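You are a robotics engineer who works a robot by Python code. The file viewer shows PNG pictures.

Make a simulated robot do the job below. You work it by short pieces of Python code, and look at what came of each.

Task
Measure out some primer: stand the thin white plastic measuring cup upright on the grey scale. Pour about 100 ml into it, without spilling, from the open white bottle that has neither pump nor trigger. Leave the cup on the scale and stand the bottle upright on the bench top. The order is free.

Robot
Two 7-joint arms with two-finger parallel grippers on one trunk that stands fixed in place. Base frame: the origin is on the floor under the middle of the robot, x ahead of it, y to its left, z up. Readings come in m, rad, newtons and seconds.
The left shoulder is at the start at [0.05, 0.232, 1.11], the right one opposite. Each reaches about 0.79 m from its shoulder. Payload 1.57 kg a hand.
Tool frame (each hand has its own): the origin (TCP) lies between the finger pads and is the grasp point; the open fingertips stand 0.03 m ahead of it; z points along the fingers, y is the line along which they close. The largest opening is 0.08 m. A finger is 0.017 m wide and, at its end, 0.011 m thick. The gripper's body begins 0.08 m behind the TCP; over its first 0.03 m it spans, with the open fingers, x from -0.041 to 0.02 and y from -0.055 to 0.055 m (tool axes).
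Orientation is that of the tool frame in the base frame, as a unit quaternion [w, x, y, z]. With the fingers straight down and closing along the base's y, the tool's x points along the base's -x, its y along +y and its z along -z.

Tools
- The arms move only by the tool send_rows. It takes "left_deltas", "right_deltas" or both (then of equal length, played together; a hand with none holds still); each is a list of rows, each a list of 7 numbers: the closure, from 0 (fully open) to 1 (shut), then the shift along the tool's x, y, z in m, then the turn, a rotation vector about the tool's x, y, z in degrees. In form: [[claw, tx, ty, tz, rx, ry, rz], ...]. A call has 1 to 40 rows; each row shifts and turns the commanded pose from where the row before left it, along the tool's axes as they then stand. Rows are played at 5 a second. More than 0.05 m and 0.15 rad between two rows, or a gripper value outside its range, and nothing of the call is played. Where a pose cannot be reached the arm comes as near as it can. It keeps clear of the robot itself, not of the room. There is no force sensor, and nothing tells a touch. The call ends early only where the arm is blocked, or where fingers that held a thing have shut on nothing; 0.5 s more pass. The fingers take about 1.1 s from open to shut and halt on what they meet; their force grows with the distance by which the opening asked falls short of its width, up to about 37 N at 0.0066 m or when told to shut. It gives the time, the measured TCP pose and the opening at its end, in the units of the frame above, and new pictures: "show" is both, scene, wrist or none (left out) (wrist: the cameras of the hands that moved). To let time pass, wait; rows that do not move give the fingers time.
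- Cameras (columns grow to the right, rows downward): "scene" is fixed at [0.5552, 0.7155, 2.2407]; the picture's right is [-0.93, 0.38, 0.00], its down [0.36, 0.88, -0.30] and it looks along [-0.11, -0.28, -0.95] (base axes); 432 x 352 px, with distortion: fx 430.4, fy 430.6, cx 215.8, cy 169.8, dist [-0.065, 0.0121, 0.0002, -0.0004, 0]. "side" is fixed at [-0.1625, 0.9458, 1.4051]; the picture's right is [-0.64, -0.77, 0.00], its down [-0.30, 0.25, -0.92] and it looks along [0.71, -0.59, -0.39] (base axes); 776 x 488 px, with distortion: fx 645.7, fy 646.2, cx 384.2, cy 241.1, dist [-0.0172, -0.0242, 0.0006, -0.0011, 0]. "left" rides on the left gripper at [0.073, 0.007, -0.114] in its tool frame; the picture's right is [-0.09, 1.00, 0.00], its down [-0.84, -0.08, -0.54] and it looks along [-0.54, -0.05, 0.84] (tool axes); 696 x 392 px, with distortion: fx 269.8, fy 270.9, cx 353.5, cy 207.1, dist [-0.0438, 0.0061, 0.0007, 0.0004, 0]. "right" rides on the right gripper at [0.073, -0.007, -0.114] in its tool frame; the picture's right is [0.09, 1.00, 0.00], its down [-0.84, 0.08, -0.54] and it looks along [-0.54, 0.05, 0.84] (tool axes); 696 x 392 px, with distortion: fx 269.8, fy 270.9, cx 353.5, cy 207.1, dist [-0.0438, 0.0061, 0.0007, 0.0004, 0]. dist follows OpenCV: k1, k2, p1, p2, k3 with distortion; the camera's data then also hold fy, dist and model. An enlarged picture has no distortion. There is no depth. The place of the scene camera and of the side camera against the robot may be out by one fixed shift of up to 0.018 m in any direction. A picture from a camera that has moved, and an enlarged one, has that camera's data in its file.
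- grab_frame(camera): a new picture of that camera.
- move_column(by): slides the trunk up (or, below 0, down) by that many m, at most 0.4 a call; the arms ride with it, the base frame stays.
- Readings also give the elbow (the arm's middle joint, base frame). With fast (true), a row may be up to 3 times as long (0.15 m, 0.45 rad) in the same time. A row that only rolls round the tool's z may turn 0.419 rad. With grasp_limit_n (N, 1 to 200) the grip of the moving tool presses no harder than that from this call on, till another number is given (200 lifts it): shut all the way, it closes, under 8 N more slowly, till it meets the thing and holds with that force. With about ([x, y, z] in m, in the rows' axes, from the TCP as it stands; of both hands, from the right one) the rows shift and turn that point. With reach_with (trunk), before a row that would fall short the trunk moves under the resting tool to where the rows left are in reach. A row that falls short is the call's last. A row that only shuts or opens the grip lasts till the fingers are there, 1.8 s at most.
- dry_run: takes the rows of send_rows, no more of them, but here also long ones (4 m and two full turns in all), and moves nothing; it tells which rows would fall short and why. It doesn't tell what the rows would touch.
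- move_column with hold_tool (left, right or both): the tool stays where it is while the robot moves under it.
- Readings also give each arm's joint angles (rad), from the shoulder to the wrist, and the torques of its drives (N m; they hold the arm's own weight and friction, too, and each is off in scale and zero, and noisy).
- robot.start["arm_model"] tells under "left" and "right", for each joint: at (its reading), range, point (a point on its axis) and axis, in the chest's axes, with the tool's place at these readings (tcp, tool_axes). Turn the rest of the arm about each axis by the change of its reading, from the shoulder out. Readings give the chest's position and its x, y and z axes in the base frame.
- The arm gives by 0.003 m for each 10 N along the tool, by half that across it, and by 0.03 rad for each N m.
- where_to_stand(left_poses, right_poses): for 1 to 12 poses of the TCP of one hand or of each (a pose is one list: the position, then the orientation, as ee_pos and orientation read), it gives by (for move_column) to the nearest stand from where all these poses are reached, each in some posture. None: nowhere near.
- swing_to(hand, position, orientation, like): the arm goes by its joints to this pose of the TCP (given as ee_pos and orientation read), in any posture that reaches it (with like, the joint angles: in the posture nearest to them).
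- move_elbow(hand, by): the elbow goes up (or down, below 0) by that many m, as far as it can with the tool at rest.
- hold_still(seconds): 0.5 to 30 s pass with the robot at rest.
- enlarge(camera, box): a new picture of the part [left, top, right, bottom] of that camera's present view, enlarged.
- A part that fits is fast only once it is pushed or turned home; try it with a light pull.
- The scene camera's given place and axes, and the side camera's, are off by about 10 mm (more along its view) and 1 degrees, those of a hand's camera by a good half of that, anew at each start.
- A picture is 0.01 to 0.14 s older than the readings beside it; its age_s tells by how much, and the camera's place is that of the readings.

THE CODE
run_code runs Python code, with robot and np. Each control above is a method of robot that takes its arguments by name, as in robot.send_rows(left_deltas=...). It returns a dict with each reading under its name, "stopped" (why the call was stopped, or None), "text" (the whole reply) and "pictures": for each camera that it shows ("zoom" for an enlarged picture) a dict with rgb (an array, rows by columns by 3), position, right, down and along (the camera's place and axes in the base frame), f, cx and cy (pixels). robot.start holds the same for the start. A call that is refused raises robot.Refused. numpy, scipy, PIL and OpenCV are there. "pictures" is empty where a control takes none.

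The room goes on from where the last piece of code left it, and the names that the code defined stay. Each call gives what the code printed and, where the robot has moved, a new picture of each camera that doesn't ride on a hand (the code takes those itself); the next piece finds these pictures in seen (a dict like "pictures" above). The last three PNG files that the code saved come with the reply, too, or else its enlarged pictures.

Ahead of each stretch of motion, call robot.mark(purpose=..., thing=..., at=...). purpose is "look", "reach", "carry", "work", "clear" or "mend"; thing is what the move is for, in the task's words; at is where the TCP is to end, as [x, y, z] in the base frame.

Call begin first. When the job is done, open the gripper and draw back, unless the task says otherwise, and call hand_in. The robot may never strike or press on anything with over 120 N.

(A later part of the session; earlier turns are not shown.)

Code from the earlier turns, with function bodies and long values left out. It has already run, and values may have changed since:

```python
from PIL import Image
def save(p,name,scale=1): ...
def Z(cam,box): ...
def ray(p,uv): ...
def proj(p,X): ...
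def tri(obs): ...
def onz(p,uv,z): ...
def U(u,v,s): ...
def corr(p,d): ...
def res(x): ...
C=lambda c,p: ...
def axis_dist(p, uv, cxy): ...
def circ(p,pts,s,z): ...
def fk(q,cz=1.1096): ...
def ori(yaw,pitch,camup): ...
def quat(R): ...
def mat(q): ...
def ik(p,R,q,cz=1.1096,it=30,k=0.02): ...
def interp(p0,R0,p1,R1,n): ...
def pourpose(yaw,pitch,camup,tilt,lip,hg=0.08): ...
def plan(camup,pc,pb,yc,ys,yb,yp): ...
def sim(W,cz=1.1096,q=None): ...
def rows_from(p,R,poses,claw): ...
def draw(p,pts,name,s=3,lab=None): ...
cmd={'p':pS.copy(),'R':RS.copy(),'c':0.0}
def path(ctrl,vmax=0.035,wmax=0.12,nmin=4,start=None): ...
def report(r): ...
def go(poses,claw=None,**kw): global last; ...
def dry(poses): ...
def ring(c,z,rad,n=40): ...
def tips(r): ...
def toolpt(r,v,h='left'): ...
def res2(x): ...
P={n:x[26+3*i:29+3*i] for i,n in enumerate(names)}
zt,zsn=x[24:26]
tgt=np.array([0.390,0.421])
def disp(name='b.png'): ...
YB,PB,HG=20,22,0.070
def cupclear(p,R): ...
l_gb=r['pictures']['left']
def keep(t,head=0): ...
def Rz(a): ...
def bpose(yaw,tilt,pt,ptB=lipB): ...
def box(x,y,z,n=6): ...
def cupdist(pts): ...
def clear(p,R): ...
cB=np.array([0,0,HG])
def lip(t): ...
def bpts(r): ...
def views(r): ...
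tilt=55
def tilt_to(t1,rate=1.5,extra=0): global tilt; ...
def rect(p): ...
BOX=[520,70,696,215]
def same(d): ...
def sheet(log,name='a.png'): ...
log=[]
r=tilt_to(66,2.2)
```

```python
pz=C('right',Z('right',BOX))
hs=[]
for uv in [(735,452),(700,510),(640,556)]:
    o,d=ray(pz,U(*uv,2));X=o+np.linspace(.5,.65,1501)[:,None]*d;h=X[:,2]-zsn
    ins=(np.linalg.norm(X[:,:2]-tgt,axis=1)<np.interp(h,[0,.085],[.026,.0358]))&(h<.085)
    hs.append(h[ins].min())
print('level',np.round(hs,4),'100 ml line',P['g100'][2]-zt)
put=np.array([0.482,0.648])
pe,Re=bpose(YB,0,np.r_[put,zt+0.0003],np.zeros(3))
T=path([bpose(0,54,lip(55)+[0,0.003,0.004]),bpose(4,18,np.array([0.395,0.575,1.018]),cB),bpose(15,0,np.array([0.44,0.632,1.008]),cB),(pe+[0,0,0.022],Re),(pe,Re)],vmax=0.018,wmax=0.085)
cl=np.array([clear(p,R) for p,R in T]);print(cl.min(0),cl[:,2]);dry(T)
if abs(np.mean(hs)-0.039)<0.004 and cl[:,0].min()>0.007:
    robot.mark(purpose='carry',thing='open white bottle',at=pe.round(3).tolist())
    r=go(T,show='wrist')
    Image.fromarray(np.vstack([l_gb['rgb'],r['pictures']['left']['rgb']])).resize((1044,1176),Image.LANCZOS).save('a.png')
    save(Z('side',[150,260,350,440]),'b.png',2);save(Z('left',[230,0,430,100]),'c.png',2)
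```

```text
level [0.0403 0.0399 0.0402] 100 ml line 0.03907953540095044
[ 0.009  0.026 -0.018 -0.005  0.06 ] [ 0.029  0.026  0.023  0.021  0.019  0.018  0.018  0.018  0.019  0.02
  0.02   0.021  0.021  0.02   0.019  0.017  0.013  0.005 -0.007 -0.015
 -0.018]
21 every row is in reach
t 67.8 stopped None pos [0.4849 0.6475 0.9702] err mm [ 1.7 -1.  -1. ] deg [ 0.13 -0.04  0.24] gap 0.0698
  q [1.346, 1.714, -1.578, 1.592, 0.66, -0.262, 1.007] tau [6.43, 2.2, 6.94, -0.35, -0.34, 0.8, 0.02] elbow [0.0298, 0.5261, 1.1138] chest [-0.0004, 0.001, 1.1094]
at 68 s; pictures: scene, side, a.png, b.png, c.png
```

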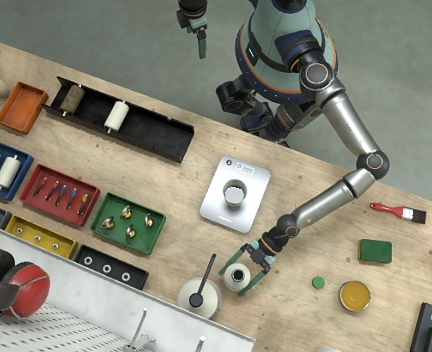

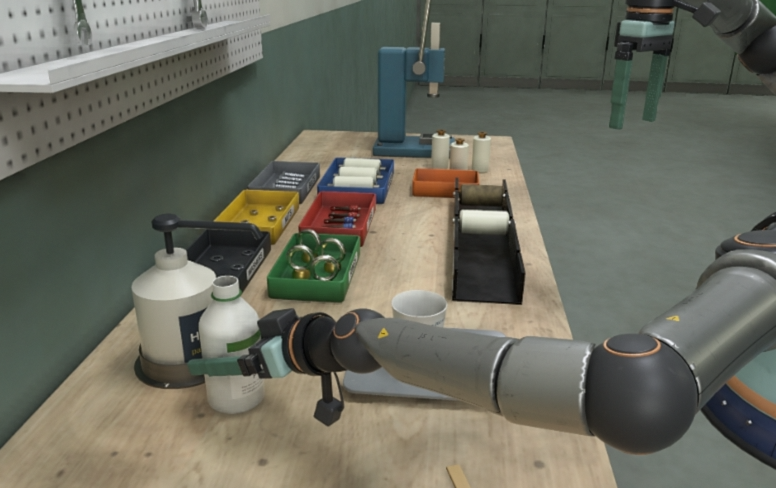

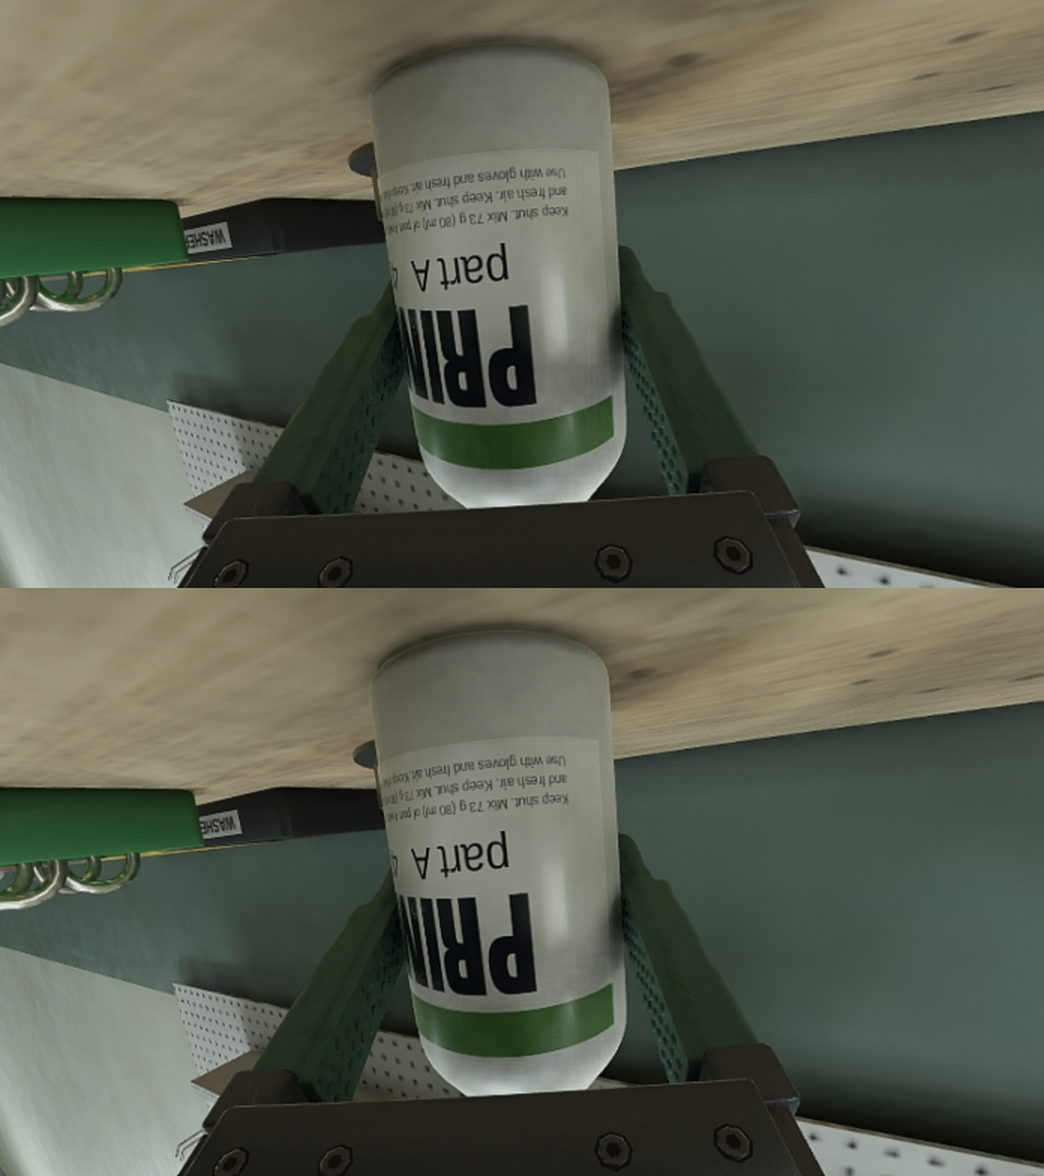

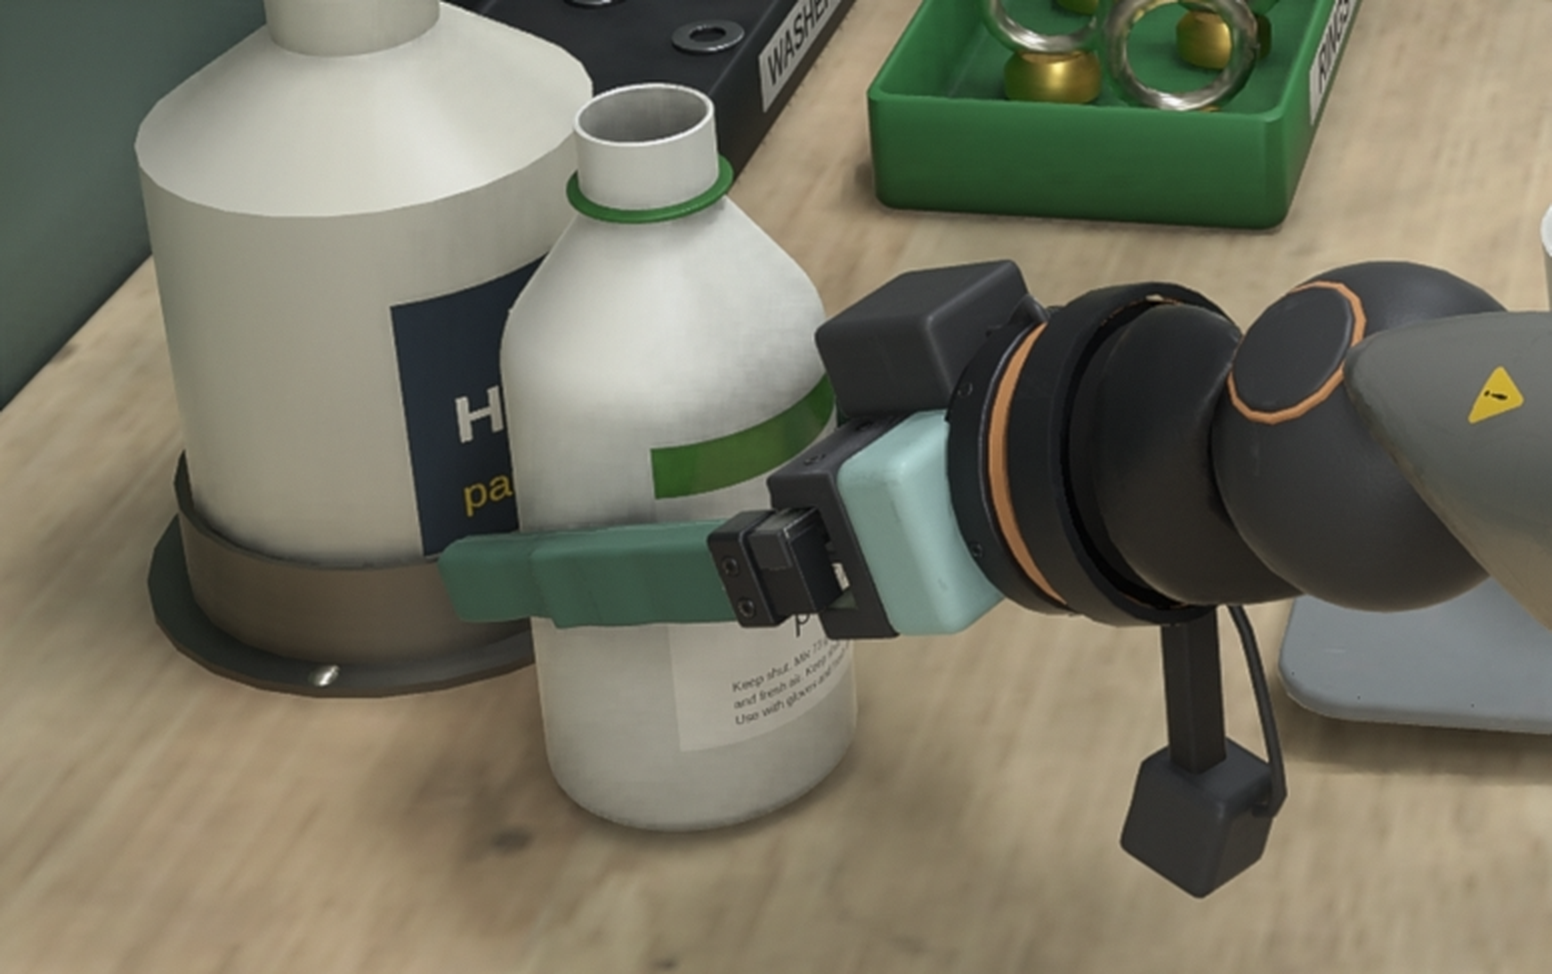

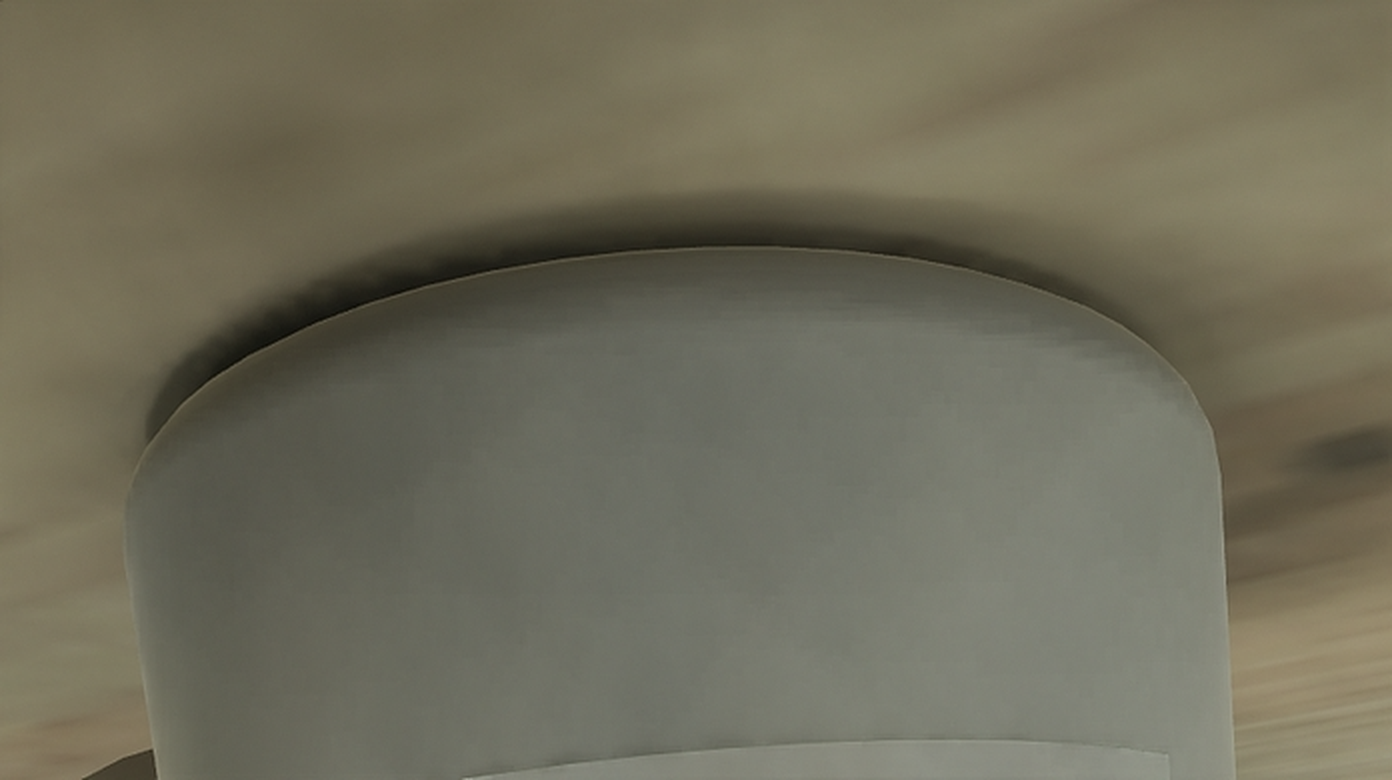

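```python
p_rel=cmd['p']+[0,0,-0.0008]
T=path([(p_rel-0.12*Re[:,2],Re),(p_rel-0.14*Re[:,2]+[0,0,0.05],Re)],vmax=0.025,start=(p_rel,Re))
dr=robot.dry_run(left_deltas=rows_from(cmd['p'],cmd['R'],T,0))['text'];print(dr)
robot.mark(purpose='clear',thing='open white bottle',at=T[-1][0].round(3).tolist())
r=go([(p_rel,Re),(p_rel,Re)],claw=[1.0,0.0])
if dr.startswith('every') and r['left_finger_gap']>0.078:
    r=go(T,show='wrist')
save(robot.grab_frame(camera='left')['pictures']['left'],'a.png',2);save(Z('right',[480,40,696,230]),'b.png',2);save(Z('scene',[170,145,310,320]),'c.png',3)
```

```text
every row is in reach
t 68.5 stopped None pos [0.4856 0.6486 0.9713] err mm [2.4 0.1 0.9] deg [ 0.13 -0.04  0.24] gap 0.0801
  q [1.349, 1.71, -1.587, 1.59, 0.644, -0.26, 1.023] tau [5.11, 2.15, 6.11, 0.12, -0.14, 0.44, 0.0] elbow [0.0288, 0.5278, 1.1158] chest [-0.0006, 0.0008, 1.1095]
t 70.8 stopped None pos [0.3633 0.6039 1.0727] err mm [ 2.2 -0.2  0.2] deg [ 0.04 -0.06  0.17] gap 0.0801
  q [1.059, 2.246, -1.21, 2.054, 1.086, -0.267, 0.796] tau [-0.27, 4.65, 5.68, -1.65, -0.1, 0.67, -0.08] elbow [-0.0944, 0.4749, 1.1989] chest [0.0009, 0.0004, 1.1105]
at 71 s; pictures: scene, side, a.png, b.png, c.png
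```

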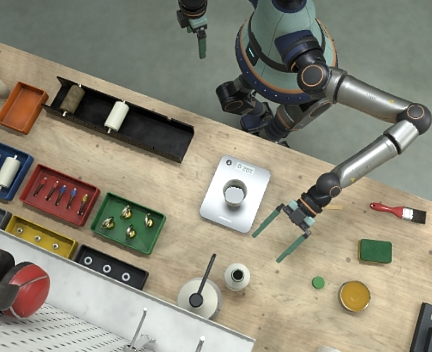

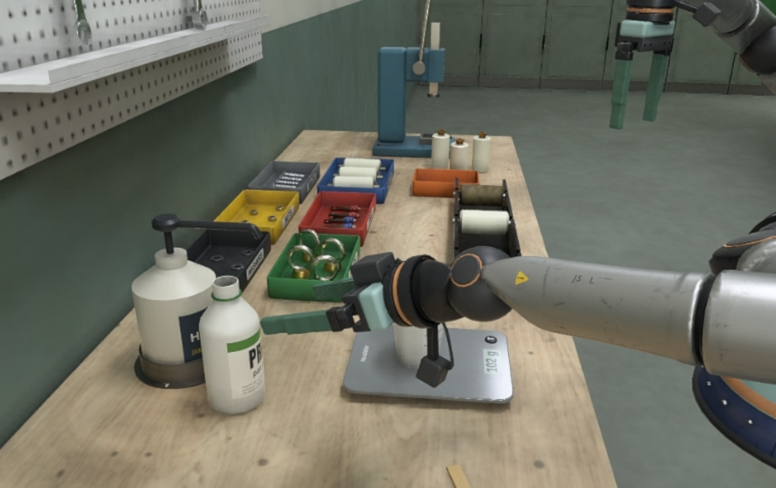

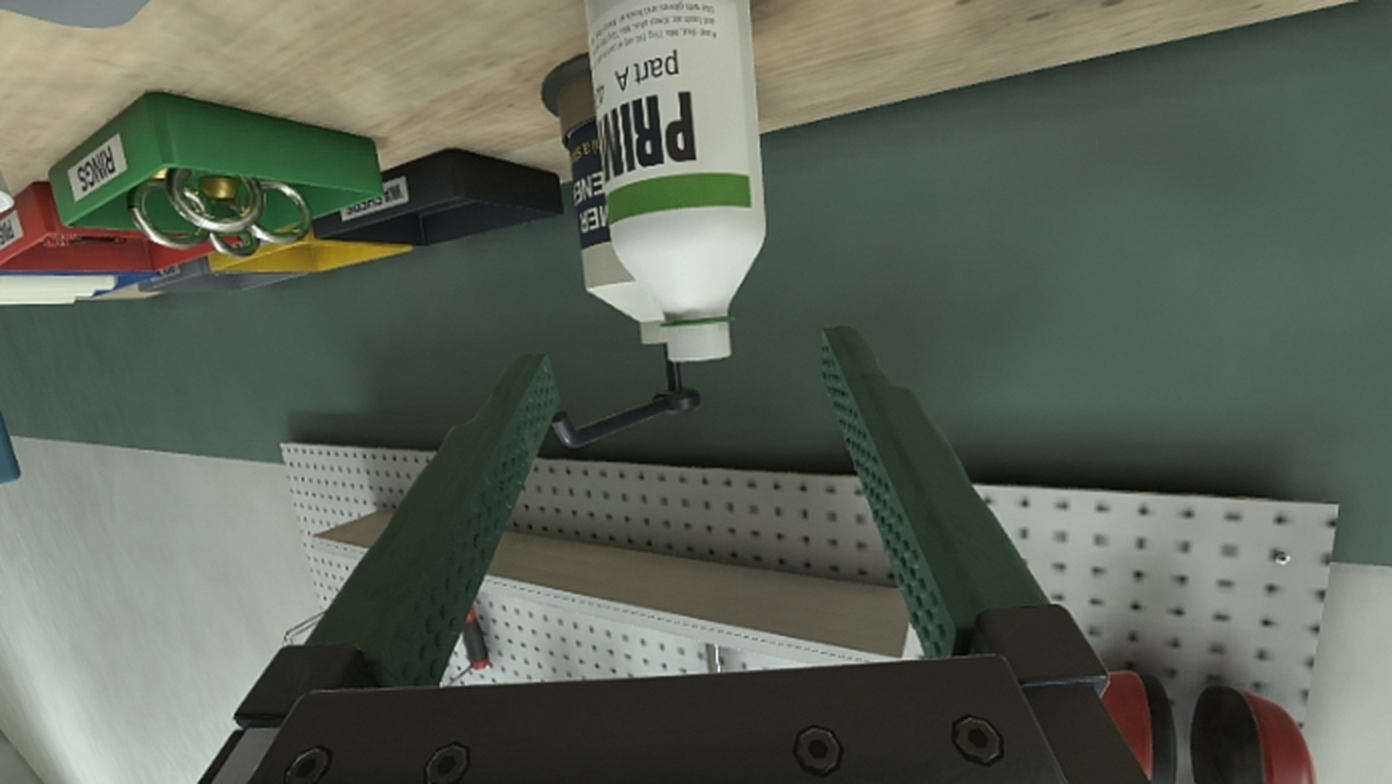

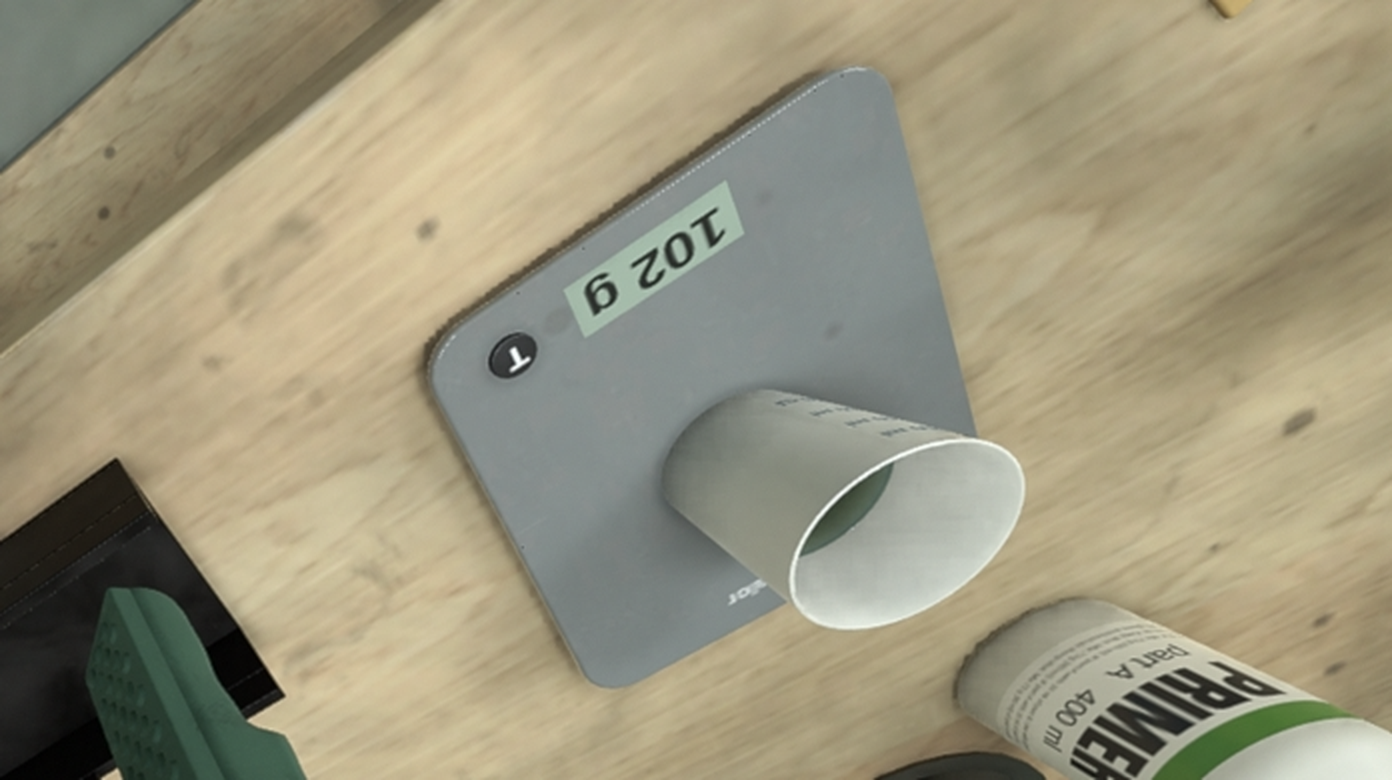

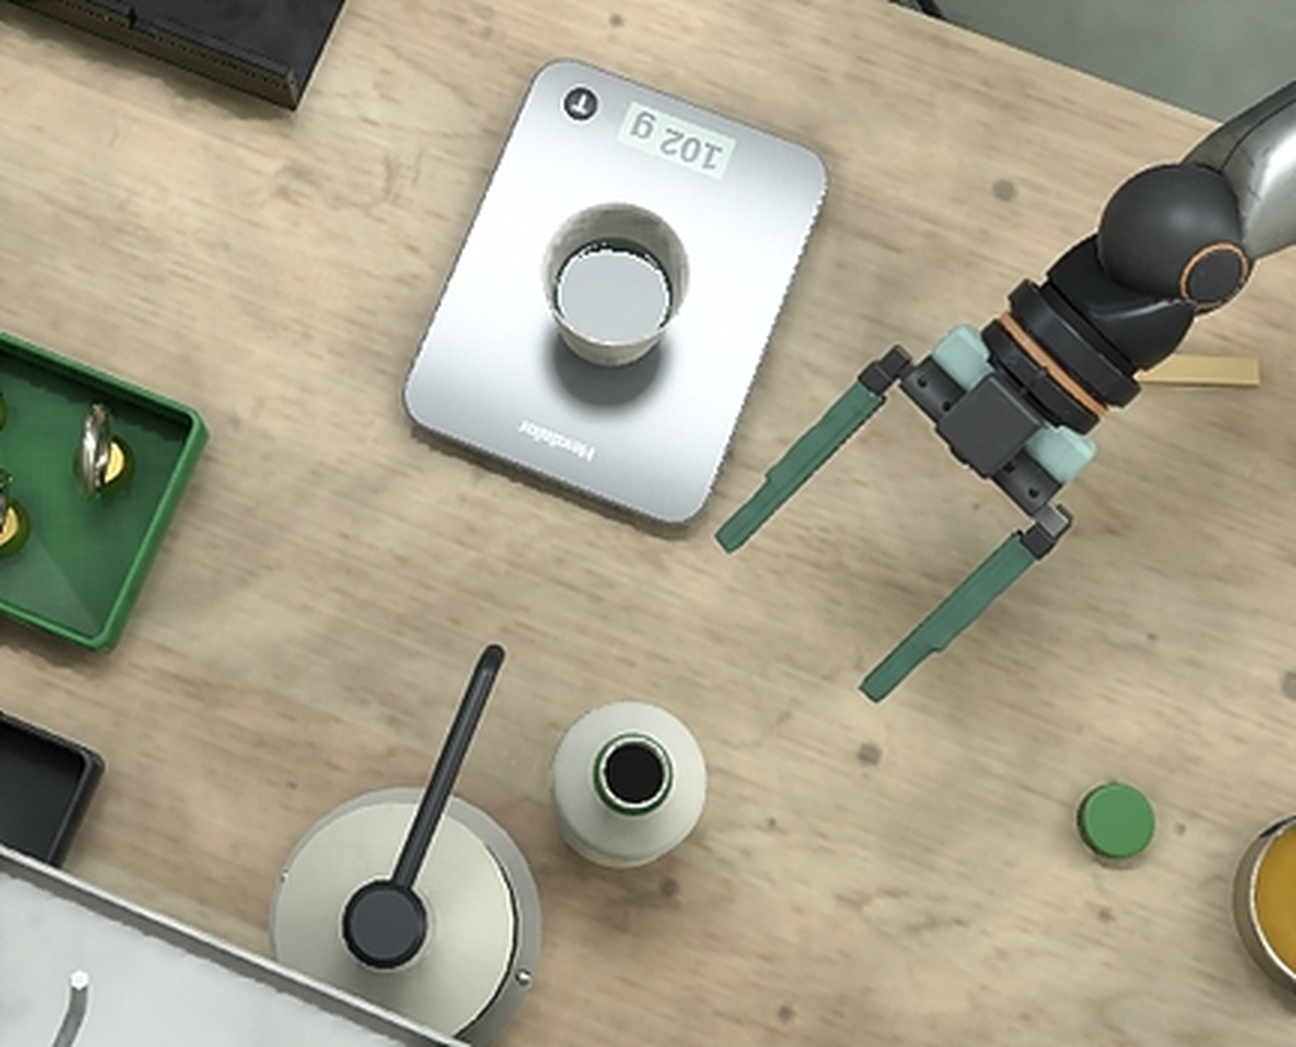

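Request:
hand_in()

```text
Handed in.
```

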